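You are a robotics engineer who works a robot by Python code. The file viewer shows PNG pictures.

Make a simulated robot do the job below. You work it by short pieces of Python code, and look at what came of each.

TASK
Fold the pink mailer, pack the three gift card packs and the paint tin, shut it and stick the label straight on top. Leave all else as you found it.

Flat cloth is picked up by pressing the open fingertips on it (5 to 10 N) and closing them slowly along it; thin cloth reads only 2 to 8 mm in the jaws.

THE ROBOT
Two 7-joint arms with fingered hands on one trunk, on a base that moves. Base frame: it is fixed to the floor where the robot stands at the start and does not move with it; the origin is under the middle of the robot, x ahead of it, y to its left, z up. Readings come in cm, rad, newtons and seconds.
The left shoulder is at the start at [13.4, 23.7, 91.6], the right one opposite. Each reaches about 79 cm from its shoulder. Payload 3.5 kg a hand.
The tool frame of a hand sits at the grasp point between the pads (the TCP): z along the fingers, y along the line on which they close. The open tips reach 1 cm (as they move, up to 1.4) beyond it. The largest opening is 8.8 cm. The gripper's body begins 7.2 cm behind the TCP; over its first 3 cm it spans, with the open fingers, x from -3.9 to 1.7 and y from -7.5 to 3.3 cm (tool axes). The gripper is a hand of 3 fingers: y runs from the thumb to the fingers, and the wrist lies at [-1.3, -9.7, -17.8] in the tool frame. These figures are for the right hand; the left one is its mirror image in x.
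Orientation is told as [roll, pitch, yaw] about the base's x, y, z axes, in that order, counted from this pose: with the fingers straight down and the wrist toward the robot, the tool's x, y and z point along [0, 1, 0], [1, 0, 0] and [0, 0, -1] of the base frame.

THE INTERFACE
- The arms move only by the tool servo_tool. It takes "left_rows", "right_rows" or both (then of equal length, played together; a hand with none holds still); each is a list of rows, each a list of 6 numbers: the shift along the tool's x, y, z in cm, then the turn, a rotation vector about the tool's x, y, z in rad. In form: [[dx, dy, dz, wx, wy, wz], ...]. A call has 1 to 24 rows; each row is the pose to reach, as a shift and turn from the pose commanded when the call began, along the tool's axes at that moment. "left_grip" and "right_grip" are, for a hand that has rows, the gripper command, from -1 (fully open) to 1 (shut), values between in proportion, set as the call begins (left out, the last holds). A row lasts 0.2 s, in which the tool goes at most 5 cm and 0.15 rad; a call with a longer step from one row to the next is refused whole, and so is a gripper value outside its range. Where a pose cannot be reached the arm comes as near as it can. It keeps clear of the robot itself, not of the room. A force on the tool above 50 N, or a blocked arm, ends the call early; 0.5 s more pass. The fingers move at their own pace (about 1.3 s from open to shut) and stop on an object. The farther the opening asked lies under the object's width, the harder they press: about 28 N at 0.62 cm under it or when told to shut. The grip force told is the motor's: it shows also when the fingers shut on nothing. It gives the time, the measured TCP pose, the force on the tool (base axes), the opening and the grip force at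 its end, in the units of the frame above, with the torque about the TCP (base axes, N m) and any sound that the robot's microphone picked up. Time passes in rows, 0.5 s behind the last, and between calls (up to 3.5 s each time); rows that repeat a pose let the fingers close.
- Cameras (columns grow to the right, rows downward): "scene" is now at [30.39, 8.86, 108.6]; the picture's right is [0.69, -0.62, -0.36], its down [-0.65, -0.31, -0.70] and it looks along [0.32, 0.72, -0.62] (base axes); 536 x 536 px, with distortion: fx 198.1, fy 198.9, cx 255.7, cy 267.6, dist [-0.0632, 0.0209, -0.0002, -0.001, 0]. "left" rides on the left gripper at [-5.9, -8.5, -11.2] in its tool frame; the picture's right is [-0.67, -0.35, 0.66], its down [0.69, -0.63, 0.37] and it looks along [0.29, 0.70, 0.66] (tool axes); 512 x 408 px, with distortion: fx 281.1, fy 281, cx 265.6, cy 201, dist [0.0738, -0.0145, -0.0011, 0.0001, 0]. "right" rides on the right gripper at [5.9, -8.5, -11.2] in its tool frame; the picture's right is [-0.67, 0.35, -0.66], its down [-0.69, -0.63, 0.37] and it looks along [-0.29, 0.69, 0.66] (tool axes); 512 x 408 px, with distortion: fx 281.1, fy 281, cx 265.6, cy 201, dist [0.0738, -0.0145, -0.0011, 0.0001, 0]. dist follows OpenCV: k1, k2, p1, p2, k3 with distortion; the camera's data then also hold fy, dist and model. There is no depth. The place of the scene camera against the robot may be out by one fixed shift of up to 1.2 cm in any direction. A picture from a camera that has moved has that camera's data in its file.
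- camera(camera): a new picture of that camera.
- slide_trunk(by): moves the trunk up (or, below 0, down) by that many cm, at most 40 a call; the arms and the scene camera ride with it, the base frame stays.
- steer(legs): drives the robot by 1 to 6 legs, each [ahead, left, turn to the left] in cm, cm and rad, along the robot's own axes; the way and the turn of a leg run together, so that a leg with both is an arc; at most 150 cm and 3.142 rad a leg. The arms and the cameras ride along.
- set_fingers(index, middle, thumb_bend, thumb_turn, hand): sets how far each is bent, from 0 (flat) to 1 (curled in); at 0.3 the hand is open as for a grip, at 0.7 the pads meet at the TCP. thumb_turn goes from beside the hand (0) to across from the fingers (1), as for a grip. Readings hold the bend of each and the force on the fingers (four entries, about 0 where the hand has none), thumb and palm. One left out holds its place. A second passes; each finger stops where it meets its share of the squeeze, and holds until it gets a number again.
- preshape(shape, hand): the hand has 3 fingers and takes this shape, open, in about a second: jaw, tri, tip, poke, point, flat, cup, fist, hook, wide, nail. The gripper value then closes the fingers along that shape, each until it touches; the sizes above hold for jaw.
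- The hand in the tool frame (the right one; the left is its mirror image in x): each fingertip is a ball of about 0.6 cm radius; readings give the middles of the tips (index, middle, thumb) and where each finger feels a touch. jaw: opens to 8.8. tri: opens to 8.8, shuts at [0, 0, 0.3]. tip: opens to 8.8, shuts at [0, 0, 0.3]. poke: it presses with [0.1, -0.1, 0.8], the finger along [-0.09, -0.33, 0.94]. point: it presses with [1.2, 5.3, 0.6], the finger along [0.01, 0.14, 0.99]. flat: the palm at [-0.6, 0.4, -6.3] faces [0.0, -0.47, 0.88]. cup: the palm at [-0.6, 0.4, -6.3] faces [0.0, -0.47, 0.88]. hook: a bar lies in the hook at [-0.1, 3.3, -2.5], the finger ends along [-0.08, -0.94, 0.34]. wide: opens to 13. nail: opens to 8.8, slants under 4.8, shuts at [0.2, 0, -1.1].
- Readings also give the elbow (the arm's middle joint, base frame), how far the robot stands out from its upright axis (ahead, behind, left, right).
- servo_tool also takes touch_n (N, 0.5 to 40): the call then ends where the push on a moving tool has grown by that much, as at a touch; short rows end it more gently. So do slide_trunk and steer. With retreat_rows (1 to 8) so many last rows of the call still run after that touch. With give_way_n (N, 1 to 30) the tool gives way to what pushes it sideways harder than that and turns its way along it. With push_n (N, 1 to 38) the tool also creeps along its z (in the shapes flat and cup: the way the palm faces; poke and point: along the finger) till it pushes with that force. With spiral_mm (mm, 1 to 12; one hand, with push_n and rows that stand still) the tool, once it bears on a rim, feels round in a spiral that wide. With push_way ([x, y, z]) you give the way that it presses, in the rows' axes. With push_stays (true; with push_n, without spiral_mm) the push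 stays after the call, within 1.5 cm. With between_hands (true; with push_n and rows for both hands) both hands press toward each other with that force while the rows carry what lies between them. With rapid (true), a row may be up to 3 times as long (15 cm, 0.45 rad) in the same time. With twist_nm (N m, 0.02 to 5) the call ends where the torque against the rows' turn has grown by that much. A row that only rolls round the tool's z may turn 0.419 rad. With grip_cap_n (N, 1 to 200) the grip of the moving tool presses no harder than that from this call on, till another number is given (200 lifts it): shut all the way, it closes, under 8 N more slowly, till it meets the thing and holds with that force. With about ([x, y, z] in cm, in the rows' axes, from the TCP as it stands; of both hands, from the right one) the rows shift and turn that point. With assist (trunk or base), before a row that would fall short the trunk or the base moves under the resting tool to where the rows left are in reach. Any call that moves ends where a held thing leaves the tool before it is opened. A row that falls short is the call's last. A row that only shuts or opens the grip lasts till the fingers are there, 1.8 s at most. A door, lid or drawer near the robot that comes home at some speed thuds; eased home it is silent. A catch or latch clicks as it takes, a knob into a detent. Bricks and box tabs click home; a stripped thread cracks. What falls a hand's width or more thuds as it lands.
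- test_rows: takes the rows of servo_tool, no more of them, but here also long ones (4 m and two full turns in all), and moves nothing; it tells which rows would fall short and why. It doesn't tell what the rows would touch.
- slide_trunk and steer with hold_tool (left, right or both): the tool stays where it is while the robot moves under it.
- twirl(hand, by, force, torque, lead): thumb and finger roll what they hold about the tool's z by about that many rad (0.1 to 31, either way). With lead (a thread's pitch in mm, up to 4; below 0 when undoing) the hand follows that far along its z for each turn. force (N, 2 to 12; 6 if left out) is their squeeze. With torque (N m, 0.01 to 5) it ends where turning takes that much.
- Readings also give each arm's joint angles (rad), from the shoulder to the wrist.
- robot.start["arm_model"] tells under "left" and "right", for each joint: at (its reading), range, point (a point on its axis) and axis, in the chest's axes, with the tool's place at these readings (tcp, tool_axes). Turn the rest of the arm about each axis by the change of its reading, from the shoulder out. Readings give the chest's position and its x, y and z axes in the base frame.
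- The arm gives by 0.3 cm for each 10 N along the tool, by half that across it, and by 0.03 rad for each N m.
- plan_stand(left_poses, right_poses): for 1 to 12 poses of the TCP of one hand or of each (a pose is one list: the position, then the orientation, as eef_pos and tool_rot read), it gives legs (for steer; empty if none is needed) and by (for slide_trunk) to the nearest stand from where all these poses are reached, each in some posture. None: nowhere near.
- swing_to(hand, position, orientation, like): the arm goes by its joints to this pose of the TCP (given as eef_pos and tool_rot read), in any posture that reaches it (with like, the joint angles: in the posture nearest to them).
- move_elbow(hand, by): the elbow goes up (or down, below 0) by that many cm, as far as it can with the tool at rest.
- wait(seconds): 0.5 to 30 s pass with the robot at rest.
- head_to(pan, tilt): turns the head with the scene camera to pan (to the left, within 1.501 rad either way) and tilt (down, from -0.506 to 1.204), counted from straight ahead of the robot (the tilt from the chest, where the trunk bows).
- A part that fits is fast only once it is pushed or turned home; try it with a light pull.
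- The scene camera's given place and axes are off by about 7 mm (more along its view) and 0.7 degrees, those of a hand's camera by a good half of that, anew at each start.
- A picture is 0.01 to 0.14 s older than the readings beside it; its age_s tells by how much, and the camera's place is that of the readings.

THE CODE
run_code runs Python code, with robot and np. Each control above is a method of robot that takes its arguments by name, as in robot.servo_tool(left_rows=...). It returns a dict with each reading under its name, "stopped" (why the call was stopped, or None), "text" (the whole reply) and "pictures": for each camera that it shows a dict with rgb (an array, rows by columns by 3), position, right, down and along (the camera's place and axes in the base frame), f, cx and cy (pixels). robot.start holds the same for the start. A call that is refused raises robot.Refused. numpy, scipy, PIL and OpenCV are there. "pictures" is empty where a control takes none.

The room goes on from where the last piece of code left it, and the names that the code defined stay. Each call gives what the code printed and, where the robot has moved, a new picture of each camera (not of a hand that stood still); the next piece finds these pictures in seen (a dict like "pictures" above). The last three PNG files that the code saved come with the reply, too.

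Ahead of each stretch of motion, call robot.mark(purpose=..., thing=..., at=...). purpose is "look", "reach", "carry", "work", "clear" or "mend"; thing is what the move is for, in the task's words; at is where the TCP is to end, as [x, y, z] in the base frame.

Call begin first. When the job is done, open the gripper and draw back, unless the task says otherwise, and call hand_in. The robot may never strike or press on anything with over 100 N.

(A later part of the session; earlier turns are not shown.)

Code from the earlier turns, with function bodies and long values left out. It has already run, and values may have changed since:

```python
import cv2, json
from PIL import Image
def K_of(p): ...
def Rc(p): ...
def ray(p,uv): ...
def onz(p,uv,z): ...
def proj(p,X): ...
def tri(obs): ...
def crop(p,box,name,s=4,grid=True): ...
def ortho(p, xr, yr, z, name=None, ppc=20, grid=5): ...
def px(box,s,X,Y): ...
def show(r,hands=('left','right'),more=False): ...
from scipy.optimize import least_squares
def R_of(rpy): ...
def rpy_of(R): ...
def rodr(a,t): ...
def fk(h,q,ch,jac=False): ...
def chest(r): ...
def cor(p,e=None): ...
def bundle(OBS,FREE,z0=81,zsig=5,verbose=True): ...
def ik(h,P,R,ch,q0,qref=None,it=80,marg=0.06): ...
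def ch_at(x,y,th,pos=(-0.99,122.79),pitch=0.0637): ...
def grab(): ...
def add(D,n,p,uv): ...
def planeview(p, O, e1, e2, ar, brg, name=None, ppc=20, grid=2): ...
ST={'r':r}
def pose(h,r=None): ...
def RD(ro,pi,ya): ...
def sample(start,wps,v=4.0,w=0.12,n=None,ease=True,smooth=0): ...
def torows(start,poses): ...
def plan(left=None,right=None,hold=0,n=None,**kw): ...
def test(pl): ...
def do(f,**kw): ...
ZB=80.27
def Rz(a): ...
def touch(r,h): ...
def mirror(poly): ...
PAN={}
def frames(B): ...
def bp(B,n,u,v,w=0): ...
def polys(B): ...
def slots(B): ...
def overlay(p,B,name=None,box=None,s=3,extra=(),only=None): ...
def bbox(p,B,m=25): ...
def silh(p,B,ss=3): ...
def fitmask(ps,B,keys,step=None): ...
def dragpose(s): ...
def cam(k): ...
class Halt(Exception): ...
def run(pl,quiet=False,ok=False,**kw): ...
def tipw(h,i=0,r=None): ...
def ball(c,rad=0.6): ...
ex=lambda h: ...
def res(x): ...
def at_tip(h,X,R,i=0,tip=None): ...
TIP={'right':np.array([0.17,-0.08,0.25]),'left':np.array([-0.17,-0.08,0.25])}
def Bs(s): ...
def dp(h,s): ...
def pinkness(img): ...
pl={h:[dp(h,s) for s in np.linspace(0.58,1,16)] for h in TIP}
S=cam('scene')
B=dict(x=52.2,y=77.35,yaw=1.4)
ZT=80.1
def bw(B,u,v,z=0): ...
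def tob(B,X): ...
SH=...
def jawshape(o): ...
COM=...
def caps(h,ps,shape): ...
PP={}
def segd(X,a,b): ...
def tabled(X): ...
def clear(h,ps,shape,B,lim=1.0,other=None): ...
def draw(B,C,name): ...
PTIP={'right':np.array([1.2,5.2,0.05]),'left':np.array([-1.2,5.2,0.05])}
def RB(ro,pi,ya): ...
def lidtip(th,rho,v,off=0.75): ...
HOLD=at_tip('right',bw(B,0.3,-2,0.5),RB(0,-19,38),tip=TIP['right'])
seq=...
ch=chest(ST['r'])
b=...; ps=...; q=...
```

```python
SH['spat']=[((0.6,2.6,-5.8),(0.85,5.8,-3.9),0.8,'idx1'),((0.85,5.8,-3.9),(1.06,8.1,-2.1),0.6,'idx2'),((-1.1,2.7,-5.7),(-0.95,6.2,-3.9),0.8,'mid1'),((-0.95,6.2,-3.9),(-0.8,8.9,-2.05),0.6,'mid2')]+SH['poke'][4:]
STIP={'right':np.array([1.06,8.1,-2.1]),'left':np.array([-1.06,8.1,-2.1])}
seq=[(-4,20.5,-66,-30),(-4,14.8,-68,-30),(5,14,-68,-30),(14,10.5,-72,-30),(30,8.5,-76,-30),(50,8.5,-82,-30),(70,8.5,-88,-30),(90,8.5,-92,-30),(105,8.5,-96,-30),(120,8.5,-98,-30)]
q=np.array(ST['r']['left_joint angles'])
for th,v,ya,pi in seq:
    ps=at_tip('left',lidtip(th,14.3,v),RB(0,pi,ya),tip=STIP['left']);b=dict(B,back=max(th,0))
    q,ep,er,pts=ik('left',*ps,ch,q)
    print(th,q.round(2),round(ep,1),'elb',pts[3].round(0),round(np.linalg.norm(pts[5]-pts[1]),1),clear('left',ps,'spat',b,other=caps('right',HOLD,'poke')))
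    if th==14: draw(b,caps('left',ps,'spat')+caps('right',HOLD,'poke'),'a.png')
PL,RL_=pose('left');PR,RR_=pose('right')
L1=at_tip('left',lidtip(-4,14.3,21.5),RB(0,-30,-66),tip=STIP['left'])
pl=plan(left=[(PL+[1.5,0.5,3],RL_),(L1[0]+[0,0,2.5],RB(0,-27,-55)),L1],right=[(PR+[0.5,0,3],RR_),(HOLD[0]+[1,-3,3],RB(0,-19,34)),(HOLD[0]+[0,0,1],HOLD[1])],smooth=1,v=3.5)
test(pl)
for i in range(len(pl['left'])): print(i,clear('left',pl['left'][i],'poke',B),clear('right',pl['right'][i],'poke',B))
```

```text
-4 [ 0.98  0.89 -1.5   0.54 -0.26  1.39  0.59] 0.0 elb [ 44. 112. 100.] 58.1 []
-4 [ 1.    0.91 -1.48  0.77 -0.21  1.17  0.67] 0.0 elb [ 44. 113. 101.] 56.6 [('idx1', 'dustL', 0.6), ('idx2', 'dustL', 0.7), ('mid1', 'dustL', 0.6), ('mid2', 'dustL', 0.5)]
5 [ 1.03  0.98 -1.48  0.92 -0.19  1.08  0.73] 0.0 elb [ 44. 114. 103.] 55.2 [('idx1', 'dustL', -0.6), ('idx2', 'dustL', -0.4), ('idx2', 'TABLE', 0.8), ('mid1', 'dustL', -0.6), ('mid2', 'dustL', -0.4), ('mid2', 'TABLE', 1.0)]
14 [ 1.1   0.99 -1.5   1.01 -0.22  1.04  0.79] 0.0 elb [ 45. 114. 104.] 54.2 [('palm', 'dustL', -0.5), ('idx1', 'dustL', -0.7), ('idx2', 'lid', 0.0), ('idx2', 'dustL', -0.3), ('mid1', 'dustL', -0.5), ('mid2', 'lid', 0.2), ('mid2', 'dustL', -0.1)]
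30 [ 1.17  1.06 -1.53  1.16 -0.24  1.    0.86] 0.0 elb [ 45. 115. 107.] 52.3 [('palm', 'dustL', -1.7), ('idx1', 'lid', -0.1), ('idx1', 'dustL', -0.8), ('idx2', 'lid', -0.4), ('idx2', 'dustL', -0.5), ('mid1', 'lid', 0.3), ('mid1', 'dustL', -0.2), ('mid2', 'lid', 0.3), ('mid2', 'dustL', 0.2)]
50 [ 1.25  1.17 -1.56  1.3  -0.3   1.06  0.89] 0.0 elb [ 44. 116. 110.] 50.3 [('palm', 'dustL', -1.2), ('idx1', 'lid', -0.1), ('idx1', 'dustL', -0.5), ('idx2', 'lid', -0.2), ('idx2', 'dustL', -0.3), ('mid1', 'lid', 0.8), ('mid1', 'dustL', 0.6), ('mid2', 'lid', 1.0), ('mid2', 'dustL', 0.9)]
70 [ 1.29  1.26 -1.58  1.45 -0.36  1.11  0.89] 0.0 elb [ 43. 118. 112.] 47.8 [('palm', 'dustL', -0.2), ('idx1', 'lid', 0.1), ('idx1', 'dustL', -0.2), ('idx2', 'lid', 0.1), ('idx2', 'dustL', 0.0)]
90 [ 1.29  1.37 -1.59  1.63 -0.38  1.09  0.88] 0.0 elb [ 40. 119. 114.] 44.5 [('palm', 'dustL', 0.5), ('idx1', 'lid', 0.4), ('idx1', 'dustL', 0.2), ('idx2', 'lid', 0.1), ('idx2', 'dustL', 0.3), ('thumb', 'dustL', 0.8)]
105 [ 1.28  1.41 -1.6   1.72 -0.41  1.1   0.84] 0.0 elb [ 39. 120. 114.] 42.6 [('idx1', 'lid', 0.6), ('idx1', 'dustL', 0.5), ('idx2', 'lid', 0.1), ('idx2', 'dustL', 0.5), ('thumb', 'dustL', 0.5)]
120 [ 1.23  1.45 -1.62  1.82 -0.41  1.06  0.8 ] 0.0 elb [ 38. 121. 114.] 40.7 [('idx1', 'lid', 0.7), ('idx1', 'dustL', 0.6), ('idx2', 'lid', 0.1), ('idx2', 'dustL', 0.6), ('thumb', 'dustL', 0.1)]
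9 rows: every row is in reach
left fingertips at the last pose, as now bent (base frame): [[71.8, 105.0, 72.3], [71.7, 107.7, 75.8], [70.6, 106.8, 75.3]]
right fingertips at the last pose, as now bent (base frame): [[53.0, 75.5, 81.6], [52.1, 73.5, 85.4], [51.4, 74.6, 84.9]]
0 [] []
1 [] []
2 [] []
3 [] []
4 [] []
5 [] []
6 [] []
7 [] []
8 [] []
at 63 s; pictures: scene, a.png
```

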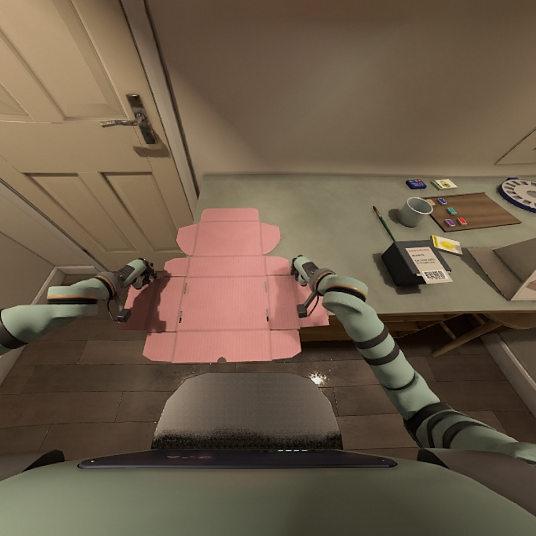

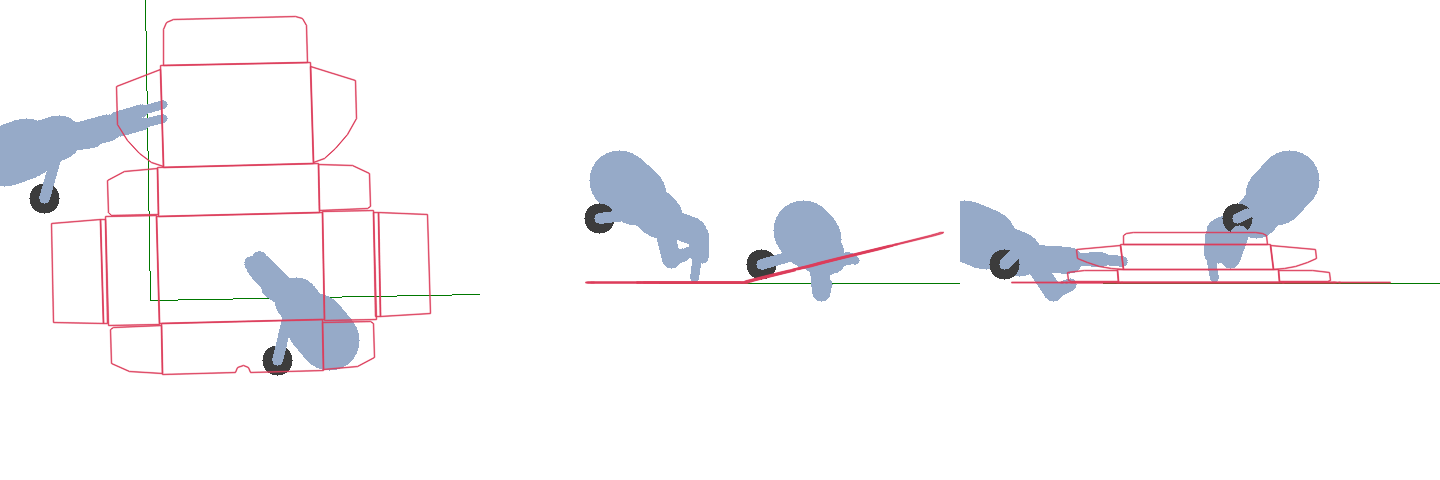

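```python
robot.mark(purpose='reach',thing='pink mailer back wall',at=[float(x) for x in L1[0]])
r=run(pl)
r=do('set_fingers',index=0.0,middle=0.0,hand='left');show(r,('left',),True)
def holddown(h,ps,n=10):
    return run({h:[(ps[0]+[0,0,0.3],ps[1])]+[(ps[0]+[0,0,0.1],ps[1])]*5},push_n=n,push_stays=True)
r=holddown('right',HOLD);print(tob(B,tipw('right')),tob(B,tipw('left')),tob(B,tipw('left',1)))
```

```text
t 66.3 stopped None
left pos [71.9, 105.32, 72.57] rot [-0.002, -0.522, -1.117] F [-0.4, 0.1, 0.8] open 0.03 gf 0.0 ff [0.0, 0.0, 0.0, 0.0, 0.0, 0.0]
   q [1.004, 0.915, -1.613, 0.562, -0.143, 1.405, 0.552] elbow [44.05, 112.75, 100.83] tips [[-0.18, 0.15, 0.31], [0.79, -0.33, -4.01], [-0.54, -0.33, -3.4]] T [0.0, 0.01, 0.01]
right pos [52.81, 75.45, 81.92] rot [-0.003, -0.334, 0.684] F [0.3, 0.3, -0.1] open 0.01 gf 0.1 ff [0.0, 0.0, 0.0, 0.0, 0.0, 0.0]
   q [0.311, 0.222, -0.834, 2.201, 0.349, -1.401, 0.75] elbow [28.26, 42.69, 83.39] tips [[0.23, 0.12, 0.29], [-0.79, -0.37, -3.92], [0.59, -0.32, -3.44]] T [-0.02, 0.01, 0.01]
  | left joints allow a turn about the tool's z of: [0.0, -3.142] | right joints allow a turn about the tool's z of: [0.524, -6.109]
   miss left [-0.     0.1   -0.086] 0.6
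   miss right [ 0.158  0.227 -0.112] 0.3
t 67.6 stopped None
left pos [71.9, 105.32, 72.55] rot [-0.002, -0.522, -1.117] F [-0.2, -0.1, -0.2] open 3.3 gf 0.0 ff [0.1, 0.0, 0.0, 0.0, 0.0, 0.0]
   q [1.004, 0.915, -1.613, 0.56, -0.143, 1.405, 0.552] elbow [44.05, 112.75, 100.83] tips [[-0.52, 2.19, 0.68], [0.87, 1.81, -0.88], [-0.54, -0.33, -3.4]] T [0.03, 0.01, 0.0]
t 69.3 stopped None
right pos [52.72, 75.09, 80.97] rot [0.008, -0.337, 0.69] F [1.1, 1.6, 9.3] open 0.01 gf 0.0 ff [8.9, 0.1, 0.0, 0.0, 0.1, 0.1]
   q [0.302, 0.248, -0.834, 2.189, 0.347, -1.349, 0.737] elbow [28.15, 41.51, 83.26] tips [[0.23, 0.12, 0.29], [-0.79, -0.37, -3.92], [0.59, -0.32, -3.44]] T [0.08, -0.02, 0.0]
  | right joints allow a turn about the tool's z of: [0.524, -6.109]
   miss right [ 0.068 -0.133 -0.162] 0.6
[ 0.485 -1.961  0.468] [21.72  22.797 -4.982] [23.73  22.302 -3.288]
at 69 s; pictures: scene, right, left
```

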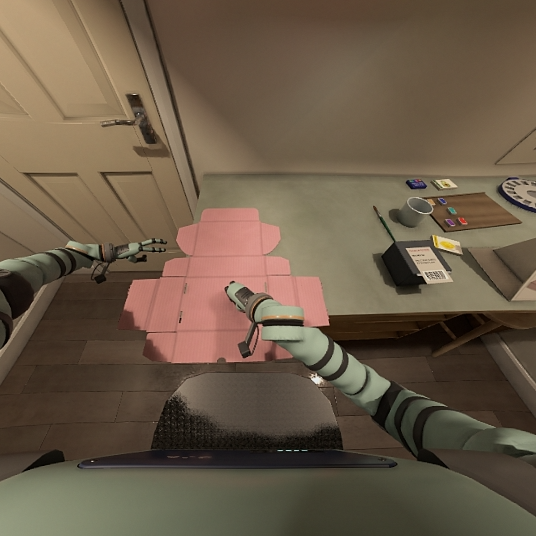

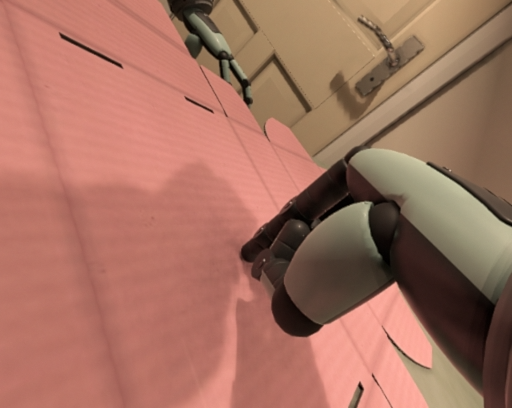

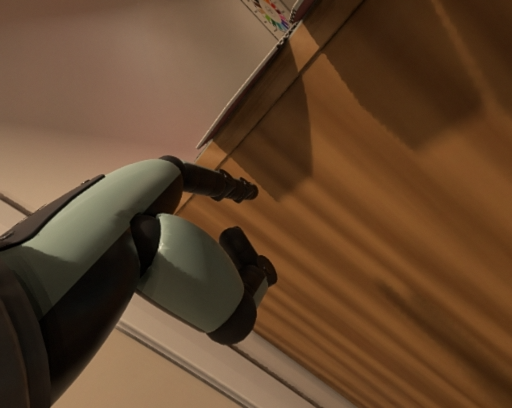

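```python
t=robot.camera(camera='left');print(t['text'][:1500])
print(r['left_fingertips'],r['left_bend'])
```

```text
taken
[[-0.72, 5.52, 0.03], [0.9, 7.48, -0.8], [-0.54, -0.33, -3.4]] [0.24, 0.12, 1.0, 1.0]
at 69 s; pictures: none, as the robot has not moved
```

```python
def LP(th,v,ya,pi=-35,rho=14.3): return at_tip('left',lidtip(th,rho,v),RB(0,pi,ya),tip=STIP['left'])
robot.mark(purpose='work',thing='pink mailer back wall',at=[float(x) for x in LP(110,9.5,-96)[0]])
r=run(plan(left=[LP(-4,15.2,-68)],v=2.2));print(tob(B,tipw('left')),tob(B,tipw('left',1)))
assert r['left_bend'][0]<0.06
r=run(plan(left=[LP(2,14.8,-68),LP(8,13.5,-69),LP(15,11,-72),LP(24,9.5,-75),LP(36,9.2,-78),LP(50,9,-82)],v=1.3,smooth=1,hold=2));touch(r,'left');show(r,('right',))
```

```text
t 71.5 stopped None
left pos [72.37, 98.38, 72.09] rot [0.003, -0.612, -1.167] F [0.0, -1.0, -0.2] open 6.94 gf 0.0 ff [0.1, 0.0, 0.0, 0.0, 0.1, 0.1]
   q [0.997, 0.857, -1.55, 0.661, -0.103, 1.312, 0.531] elbow [44.53, 111.2, 99.63] tips [[-0.97, 8.08, -1.92], [0.87, 8.9, -1.72], [-0.54, -0.33, -3.4]] T [0.0, 0.03, -0.01]
  | left joints allow a turn about the tool's z of: [0.175, -3.316]
   miss left [-0.101 -0.104 -0.068] 0.2
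[21.813 15.049 -1.969] [23.812 15.004 -1.657]
t 75.0 stopped None
left pos [69.72, 92.49, 84.33] rot [-0.005, -0.612, -1.397] F [1.7, 0.9, -0.8] open 7.15 gf 1.0 ff [1.7, 0.1, 0.0, 0.1, 0.0, 0.6]
   q [1.23, 1.15, -1.593, 1.257, -0.19, 1.134, 0.752] elbow [44.05, 116.03, 109.05] tips [[-0.9, 8.3, -2.31], [0.89, 8.92, -1.52], [-0.54, -0.33, -3.4]] T [-0.06, 0.1, 0.02]
  | left joints allow a turn about the tool's z of: [6.283, -2.967]
   miss left [ 0.2    0.187 -0.046] 0.5
   touch [[-1.36, 7.27, -3.28], None, None] bend [0.0, 0.0, 1.0, 1.0]
t 75.0 stopped None
right pos [52.65, 75.06, 81.21] rot [0.006, -0.336, 0.692] F [-0.5, 1.0, 8.5] open 0.01 gf 0.0 ff [8.4, 0.0, 0.1, 0.0, 0.1, 0.1]
  | left joints allow a turn about the tool's z of: [6.283, -2.967]
at 75 s; pictures: scene, left
```

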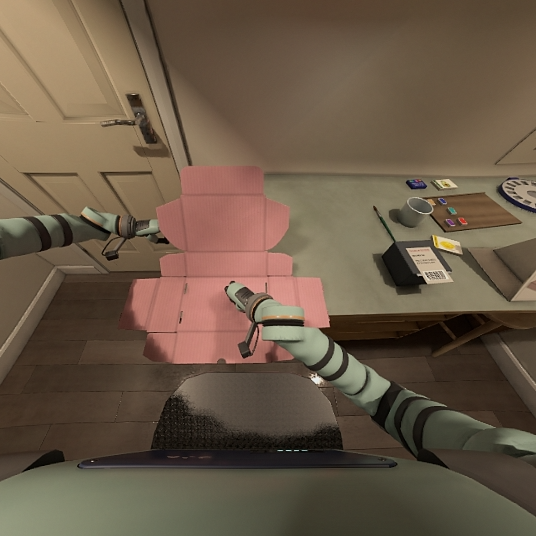

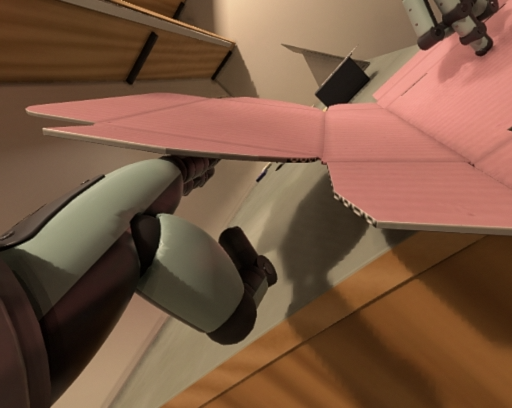

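```python
def fitpts(obs,B,keys,pri=None,show=True):
    # obs: (picture, pixel, panel, (u,v[,w]))
    x0=np.array([B.get(k,ZB if k=='z' else 0) for k in keys],float)
    sg=np.array([(pri or {}).get(k,1.0 if k in('x','y','z') else 3 if k in('yaw','pitch','roll') else 40) for k in keys])
    cs={id(o[0]):cor(o[0]) for o in obs}
    def res(x):
        b=dict(B);b.update(zip(keys,x));T=frames(b)
        return np.concatenate([(proj(cs[id(p)],T[n][0]@np.r_[m,0][:3]+T[n][1])[0]-uv)/(0.7 if p['cam']=='scene' else 1.5) for p,uv,n,m in obs]+[(x-x0)/sg])
    s=least_squares(res,x0,loss='soft_l1');b=dict(B);b.update(zip(keys,[round(float(v),2) for v in s.x]))
    if show: print(b,'\n resid',np.round(res(s.x)[:2*len(obs)],1))
    return b
G=grab()
b=fitmask([G['scene'],G['left']],dict(B,back=38,lid=20),['back','lid','pitch','dustL','tuck','x','y','yaw']);print(b)
overlay(G['scene'],b,'a.png',bbox(G['scene'],b),4);overlay(G['left'],b,'b.png',None,2.4);
```

```text
{'x': 52.08, 'y': 77.43, 'yaw': 0.96, 'back': 41.81, 'lid': 9.66, 'pitch': -2.25, 'dustL': 10.36, 'tuck': -1.03}
at 75 s; pictures: a.png, b.png
```

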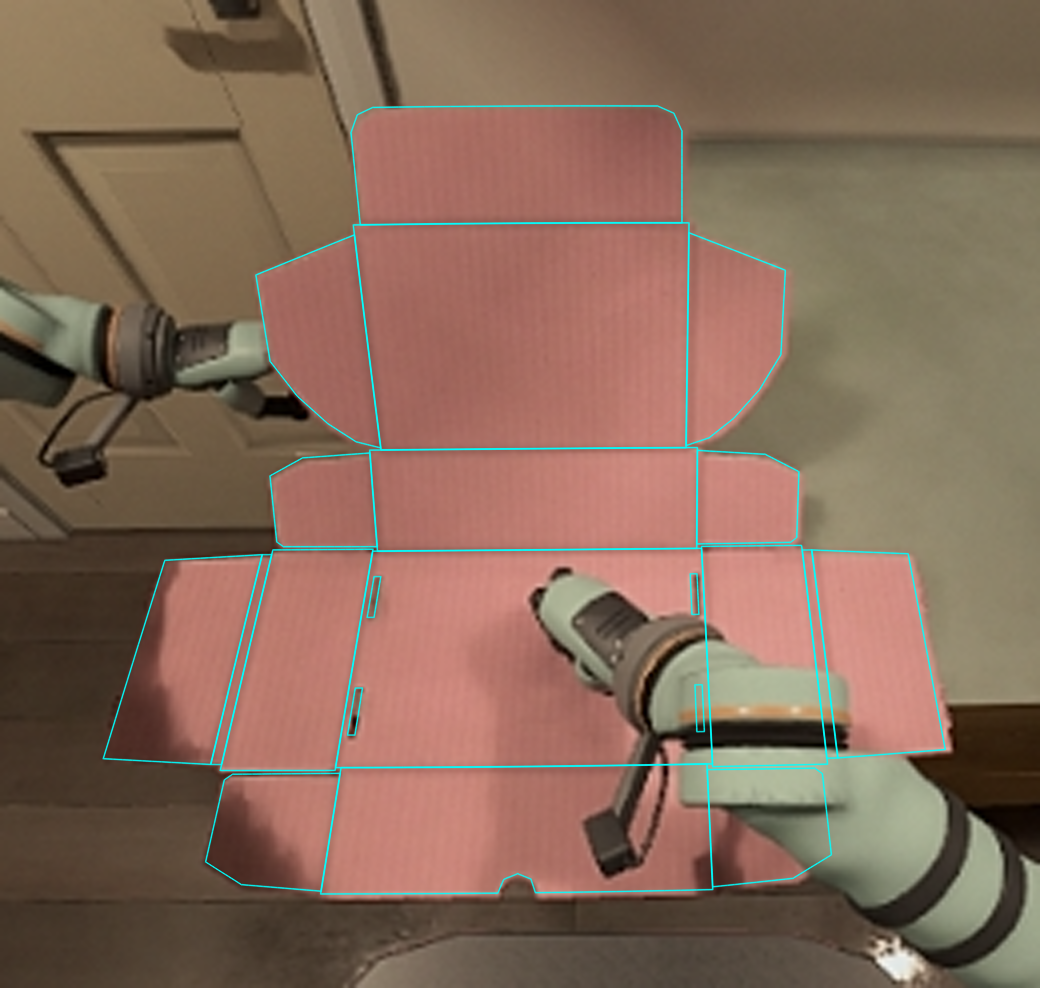

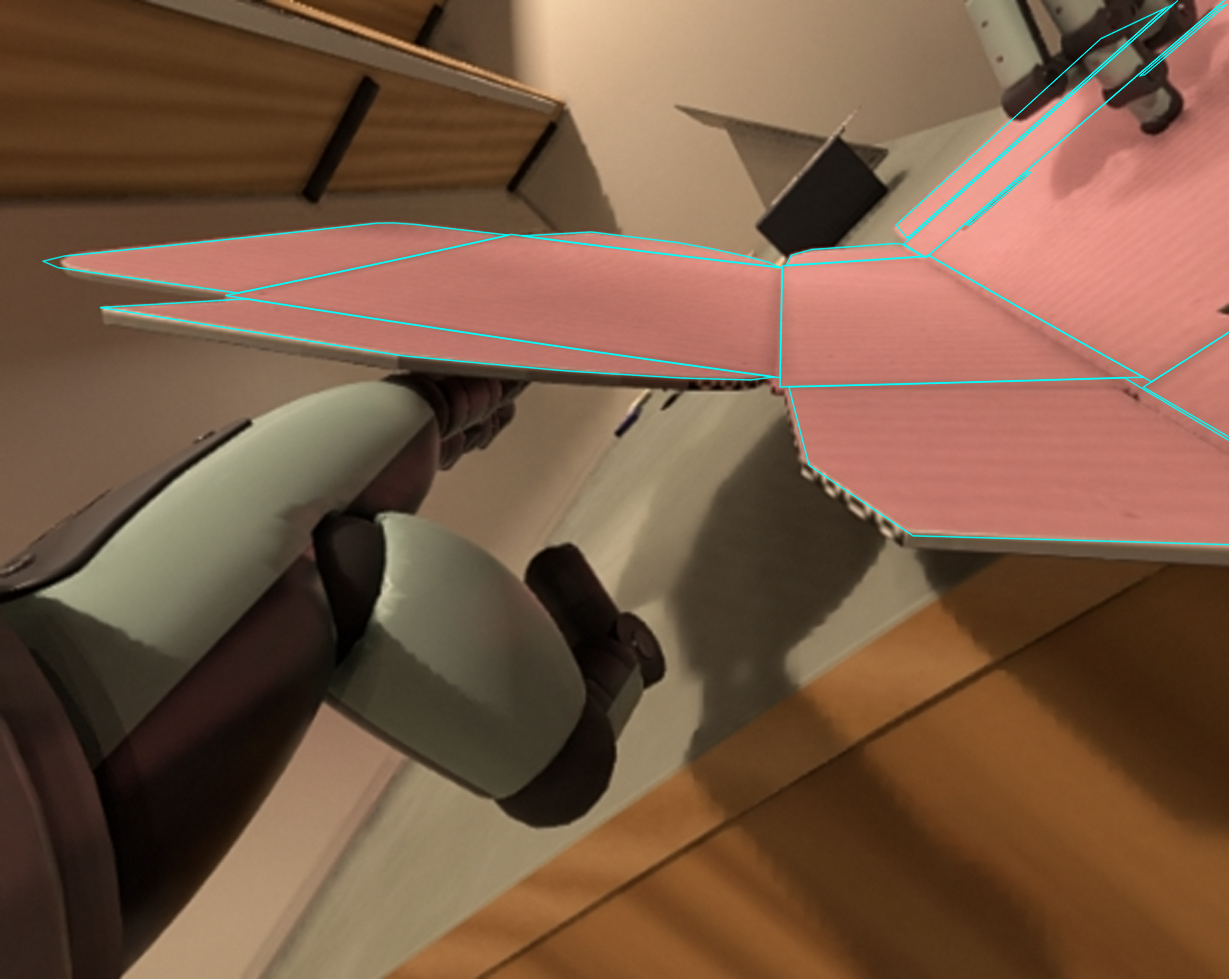

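```python
r=run(plan(left=[LP(60,9,-85),LP(70,9,-88),LP(80,9,-90),LP(90,9,-92),LP(100,9,-95),LP(110,9,-97),LP(115,9,-98)],v=1.5,hold=2));touch(r,'left');show(r,('right',))
def look(*ks):
    return {k:cam(k) for k in ks}
G=look('scene','left','right')
b=fitmask([G['scene'],G['left']],dict(B,back=110,lid=10),['back','lid','dustL','tuck','x','y','yaw']);print(b)
overlay(G['scene'],b,'a.png',bbox(G['scene'],b),4);overlay(G['left'],b,'b.png',None,2);
```

```text
t 77.0 stopped stopped in row 3 (left hand): the held thing left the tool; the commanded pose is now the measured one
left pos [68.91, 92.44, 84.98] rot [-0.005, -0.604, -1.431] F [0.7, 0.6, -1.3] open 7.42 gf 1.5 ff [0.9, 0.1, 0.0, 0.0, 0.0, 1.2]
   q [1.246, 1.169, -1.599, 1.286, -0.218, 1.152, 0.759] elbow [43.94, 116.36, 110.03] tips [[-0.07, 8.64, -2.77], [0.84, 8.9, -1.58], [-0.54, -0.33, -3.4]] T [-0.01, 0.1, -0.03]
  | left joints allow a turn about the tool's z of: [6.283, -3.665] | stopped in row 3 (left hand): the held thing left the tool; the commanded pose is now the measured one
   miss left [12.997  0.765 -2.201] 14.5
Traceback (most recent call last):
  File "code45", line 2, in <module>
    r=run(plan(left=[LP(60,9,-85),LP(70,9,-88),LP(80,9,-90),LP(90,9,-92),LP(100,9,-95),LP(110,9,-97),LP(115,9,-98)],v=1.5,hold=2));touch(r,'left');show(r,('right',))
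  File "code32", line 8, in run
    raise Halt(r['stopped'])
Halt: stopped in row 3 (left hand): the held thing left the tool; the commanded pose is now the measured one
at 77 s; pictures: scene, left
```

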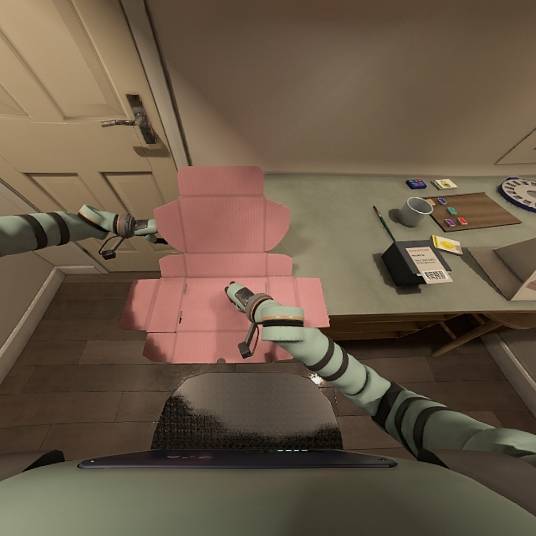

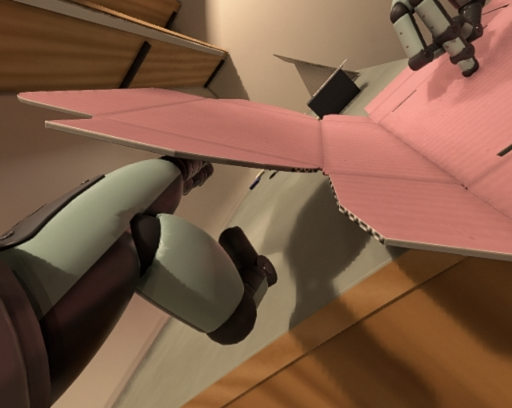

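```python
def look(*ks):
    return {k:cam(k) for k in ks}
G=look('scene','left','right')
b=fitmask([G['scene'],G['left']],dict(b,yaw=2),['back','lid','pitch','dustL','x','y','yaw']);print(b)
overlay(G['scene'],b,'a.png',bbox(G['scene'],b),4);overlay(G['left'],b,'b.png',None,2);overlay(G['right'],b,'c.png',None,2);
print(ST['r']['text'])
```

```text
{'x': 51.83, 'y': 77.56, 'yaw': 1.03, 'back': 44.38, 'lid': 11.67, 'pitch': -2.08, 'dustL': 10.56, 'tuck': -1.03}
t: 77.0
left_eef_pos: [68.91, 92.44, 84.98]
left_tool_rot: [-0.005, -0.604, -1.431]
left_force: [0.7, 0.6, -1.3]
left_wrist_torque: [-0.01, 0.1, -0.03]
left_opening: 7.42
left_grasp_force: 1.5
left_shape: fingers
left_bend: [0.0, 0.0, 1.0, 1.0]
left_finger forces: [0.9, 0.1, 0.0, 0.0, 0.0, 1.2]
left_fingertips: [[-0.07, 8.64, -2.77], [0.84, 8.9, -1.58], [-0.54, -0.33, -3.4]]
left_touch: [[-0.48, 5.68, -4.81], -, -]
left_joint angles: [1.246, 1.169, -1.599, 1.286, -0.218, 1.152, 0.759]
left_elbow: [43.94, 116.36, 110.03]
right_eef_pos: [52.65, 74.97, 81.01]
right_tool_rot: [0.007, -0.335, 0.693]
right_force: [-3.1, 0.2, 9.1]
right_still pressing with: 10
right_wrist_torque: [0.06, -0.01, 0.01]
right_opening: 0.01
right_grasp_force: 0.1
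right_shape: poke
right_bend: [0.71, 0.93, 1.0, 1.0]
right_finger forces: [8.6, 0.0, 0.0, 0.0, 0.0, 0.0]
right_fingertips: [[0.24, -0.13, 0.21], [-0.79, -0.37, -3.92], [0.59, -0.32, -3.44]]
right_touch: [[0.5, 0.25, 0.82], -, -]
right_joint angles: [0.298, 0.246, -0.836, 2.19, 0.346, -1.349, 0.735]
right_elbow: [28.08, 41.72, 83.58]
left joints allow a turn about the tool's z of: [6.283, -3.665]
trunk travel left (down, up): [-21.0, 24.5]
robot x, y, heading: [15.8, 70.56, -0.004]
stands out: [57.2, 23.6, 53.1, 35.9]
chest position: [17.86, 70.68, 113.15]
chest axes: [[0.987, -0.0065, -0.1608], [0.0064, 1.0, -0.001], [0.1608, -0.0001, 0.987]]
head pan, tilt: [-0.002, 0.848]
stopped in row 3 (left hand): the held thing left the tool; the commanded pose is now the measured one
at 77 s; pictures: a.png, b.png, c.png
```

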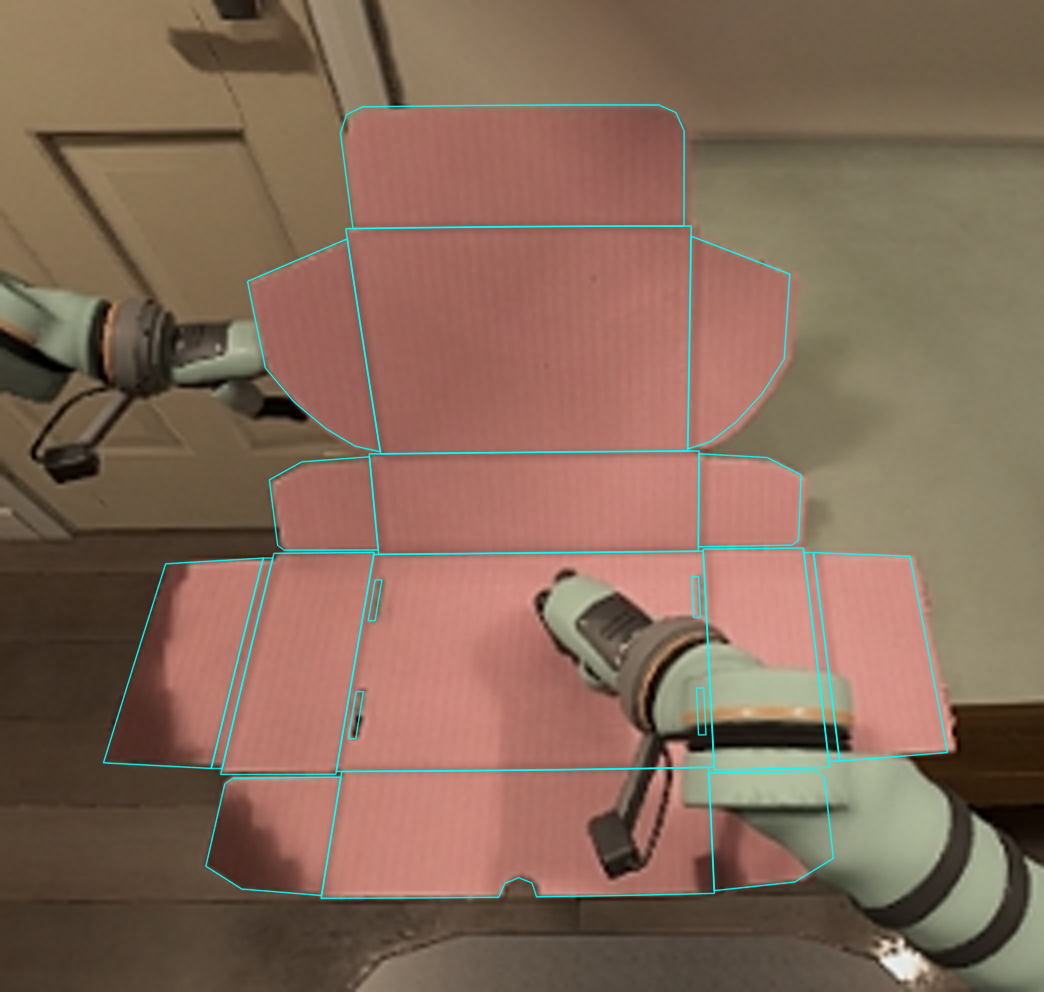

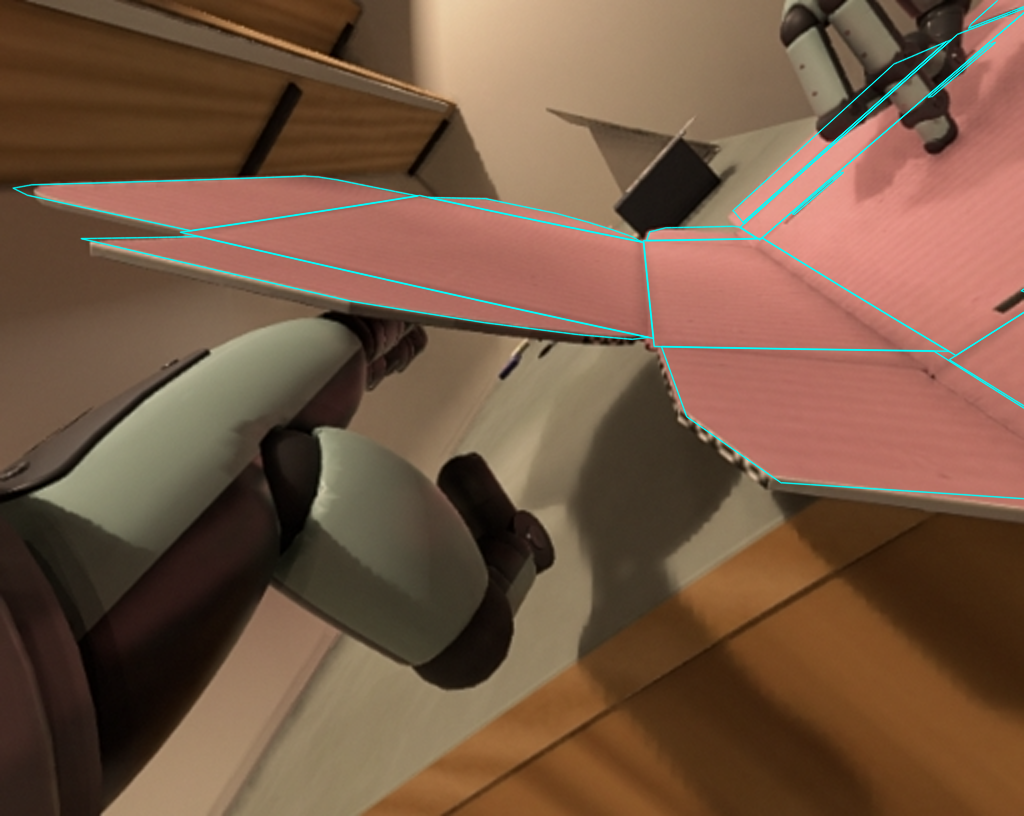

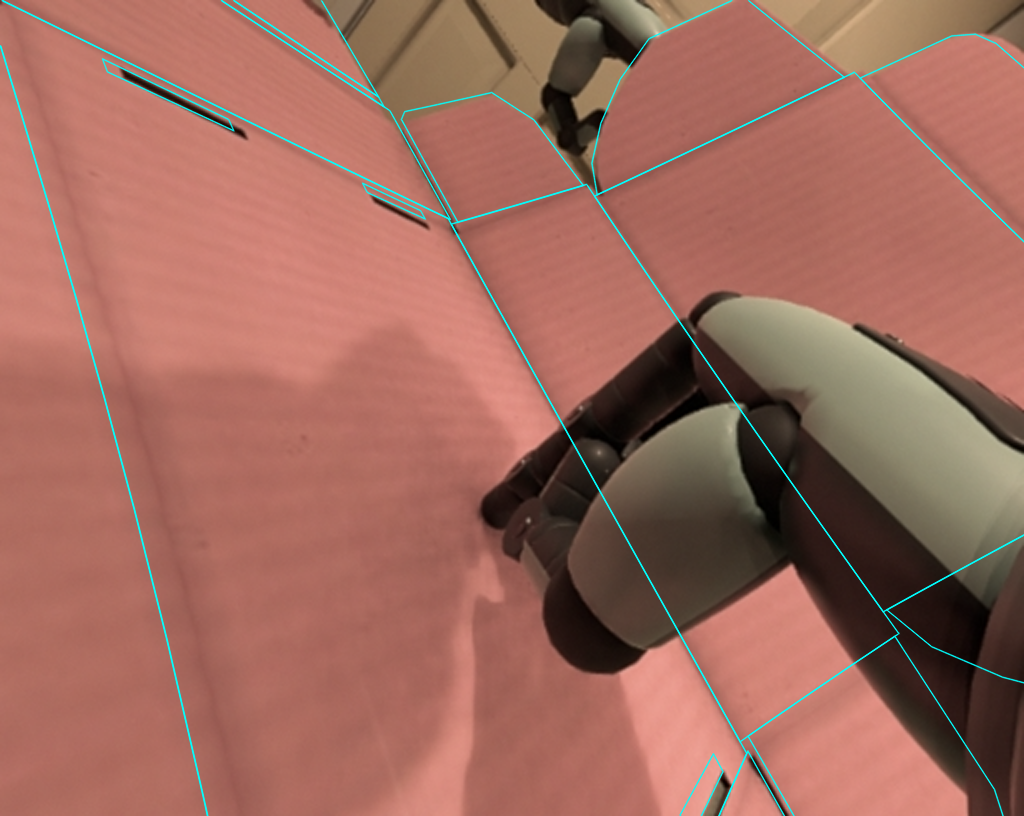

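```python
def run_thru(pl,**kw):
    # goes on after the 'held thing left' stop, which a pushing finger can set off
    for k in range(6):
        r=run(pl,ok=True,quiet=True,**kw)
        if not r['stopped']: break
        print('  ',r['stopped'])
        if 'held thing left' not in r['stopped']:
            show(r,more=True);raise Halt(r['stopped'])
        import re
        i=int(re.search(r'row (\d+)',r['stopped']).group(1))
        n=len(next(iter(pl.values())))
        if n>24 or i>=n: show(r,more=True);raise Halt(r['stopped'])
        pl={h:v[i-1:] for h,v in pl.items()}
    show(r,tuple(pl),True);return r
r=run_thru(plan(left=[LP(62,9,-86),LP(70,9,-89),LP(80,9,-91),LP(90,9,-93),LP(100,9,-95),LP(110,9,-97),LP(115,9,-98)],v=1.5,hold=2));touch(r,'left');show(r,('right',))
G=look('scene','left','right')
b=fitmask([G['scene'],G['left']],dict(B,back=108,lid=10,dustL=8),['back','lid','dustL','x','y','yaw']);print(b)
overlay(G['scene'],b,'a.png',bbox(G['scene'],b),4);overlay(G['left'],b,'b.png',None,2);
```

```text
stopped in row 3 (left hand): the held thing left the tool; the commanded pose is now the measured one
   stopped in row 2 (left hand): the held thing left the tool; the commanded pose is now the measured one
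t 81.2 stopped None
left pos [55.92, 91.73, 87.34] rot [0.003, -0.607, -1.684] F [0.8, -0.6, 1.5] open 7.14 gf 0.7 ff [1.4, 0.0, 0.0, 0.1, 0.0, 0.1]
   q [1.215, 1.426, -1.613, 1.751, -0.347, 1.147, 0.696] elbow [38.63, 120.31, 113.5] tips [[-1.83, 8.17, -2.22], [0.91, 8.94, -1.46], [-0.54, -0.33, -3.4]] T [-0.02, 0.09, 0.07]
  | left joints allow a turn about the tool's z of: [6.283, -2.967]
   touch [[-2.2, 8.16, -1.91], None, None] bend [0.0, 0.0, 1.0, 1.0]
t 81.2 stopped None
right pos [52.69, 74.98, 81.01] rot [0.007, -0.339, 0.692] F [1.2, 0.4, 10.5] open 0.01 gf 0.1 ff [10.0, 0.0, 0.1, 0.1, 0.0, 0.1]
  | left joints allow a turn about the tool's z of: [6.283, -2.967]
{'x': 51.78, 'y': 77.5, 'yaw': 1.52, 'back': 107.96, 'lid': 11.6, 'dustL': 1.83}
at 81 s; pictures: scene, left, a.png, b.png
```

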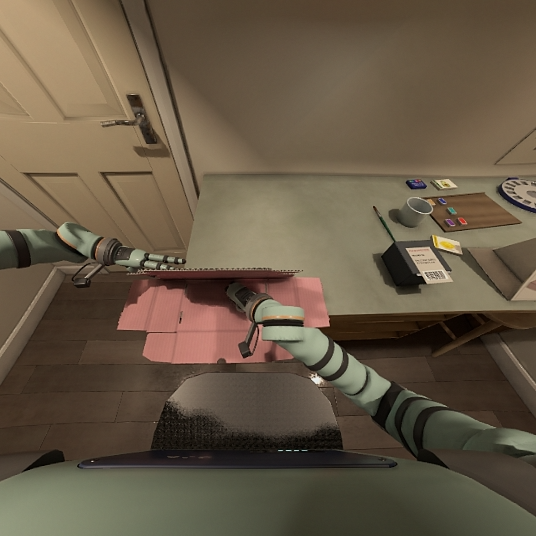

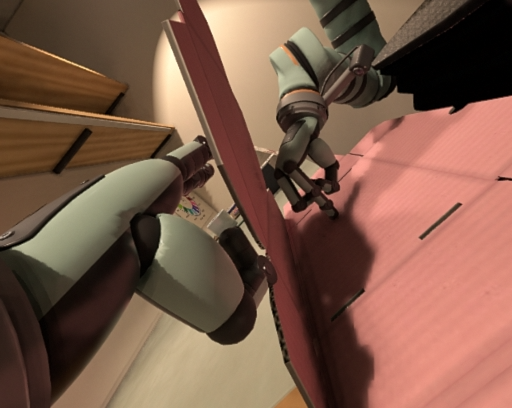

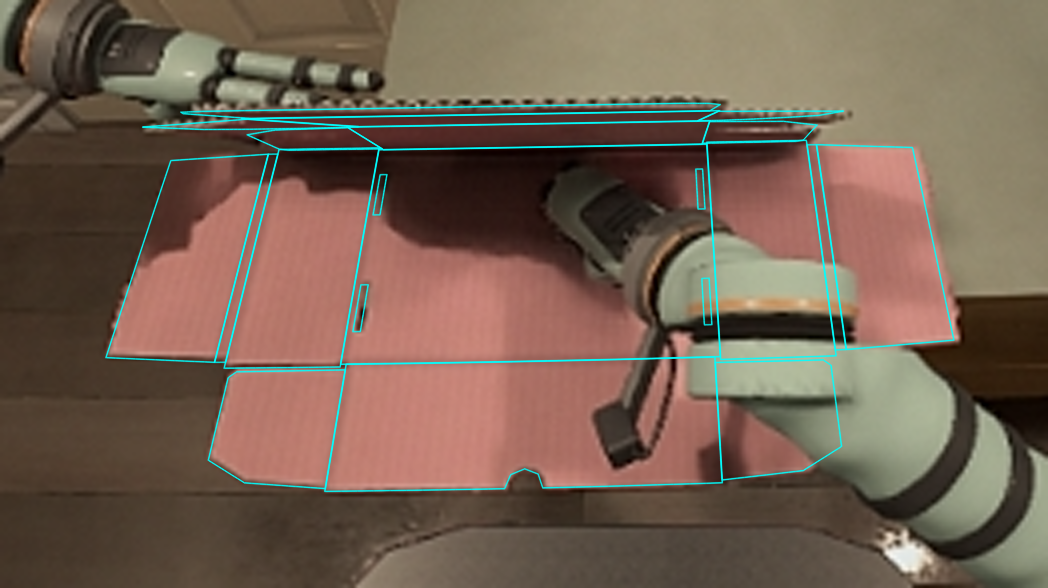

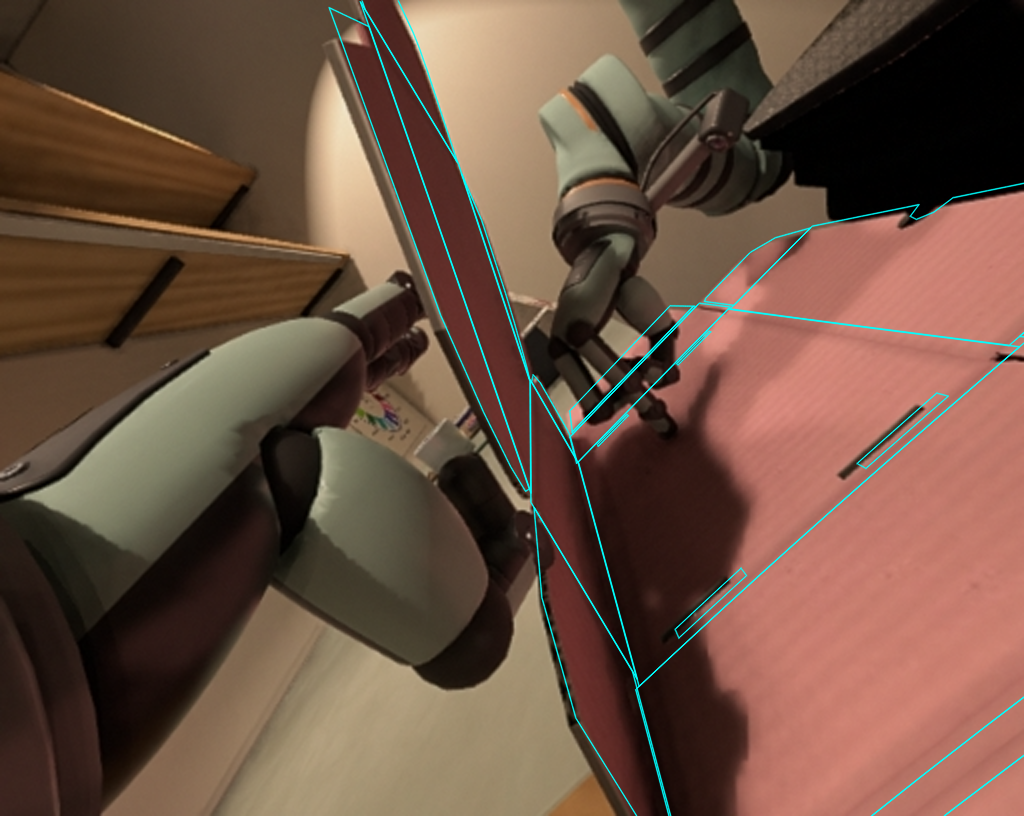

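```python
robot.mark(purpose='clear',thing='pink mailer back wall',at=[float(x) for x in LP(78,10,-90)[0]])
r=run_thru(plan(left=[LP(105,9,-96),LP(92,9,-93),LP(78,10,-90)],v=1.8));touch(r,'left');show(r,('right',))
G=look('scene','left','right')
b=fitmask([G['scene'],G['left']],dict(B,back=88,lid=0,dustL=2),['back','lid','dustL','x','y','yaw']);print(b)
overlay(G['scene'],b,'a.png',bbox(G['scene'],b),4);overlay(G['left'],b,'b.png',None,2);
```

```text
t 82.9 stopped None
left pos [64.22, 93.06, 87.57] rot [-0.001, -0.612, -1.548] F [0.4, 0.9, -0.1] open 7.02 gf 0.4 ff [0.2, 0.0, 0.0, 0.1, 0.0, 0.0]
   q [1.279, 1.309, -1.618, 1.475, -0.281, 1.211, 0.735] elbow [42.06, 118.75, 112.22] tips [[-0.87, 8.11, -2.01], [0.95, 8.91, -1.63], [-0.54, -0.33, -3.4]] T [0.01, -0.02, -0.01]
  | left joints allow a turn about the tool's z of: [6.283, -3.84]
   touch None bend [0.0, 0.0, 1.0, 1.0]
t 82.9 stopped None
right pos [52.71, 74.95, 80.96] rot [0.007, -0.337, 0.692] F [1.4, 0.2, 7.1] open 0.01 gf 0.0 ff [7.8, 0.0, 0.1, 0.1, 0.0, 0.1]
  | left joints allow a turn about the tool's z of: [6.283, -3.84]
{'x': 52.78, 'y': 77.23, 'yaw': 2.42, 'back': 77.84, 'lid': 1.45, 'dustL': 0.72}
at 83 s; pictures: scene, left, a.png, b.png
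```

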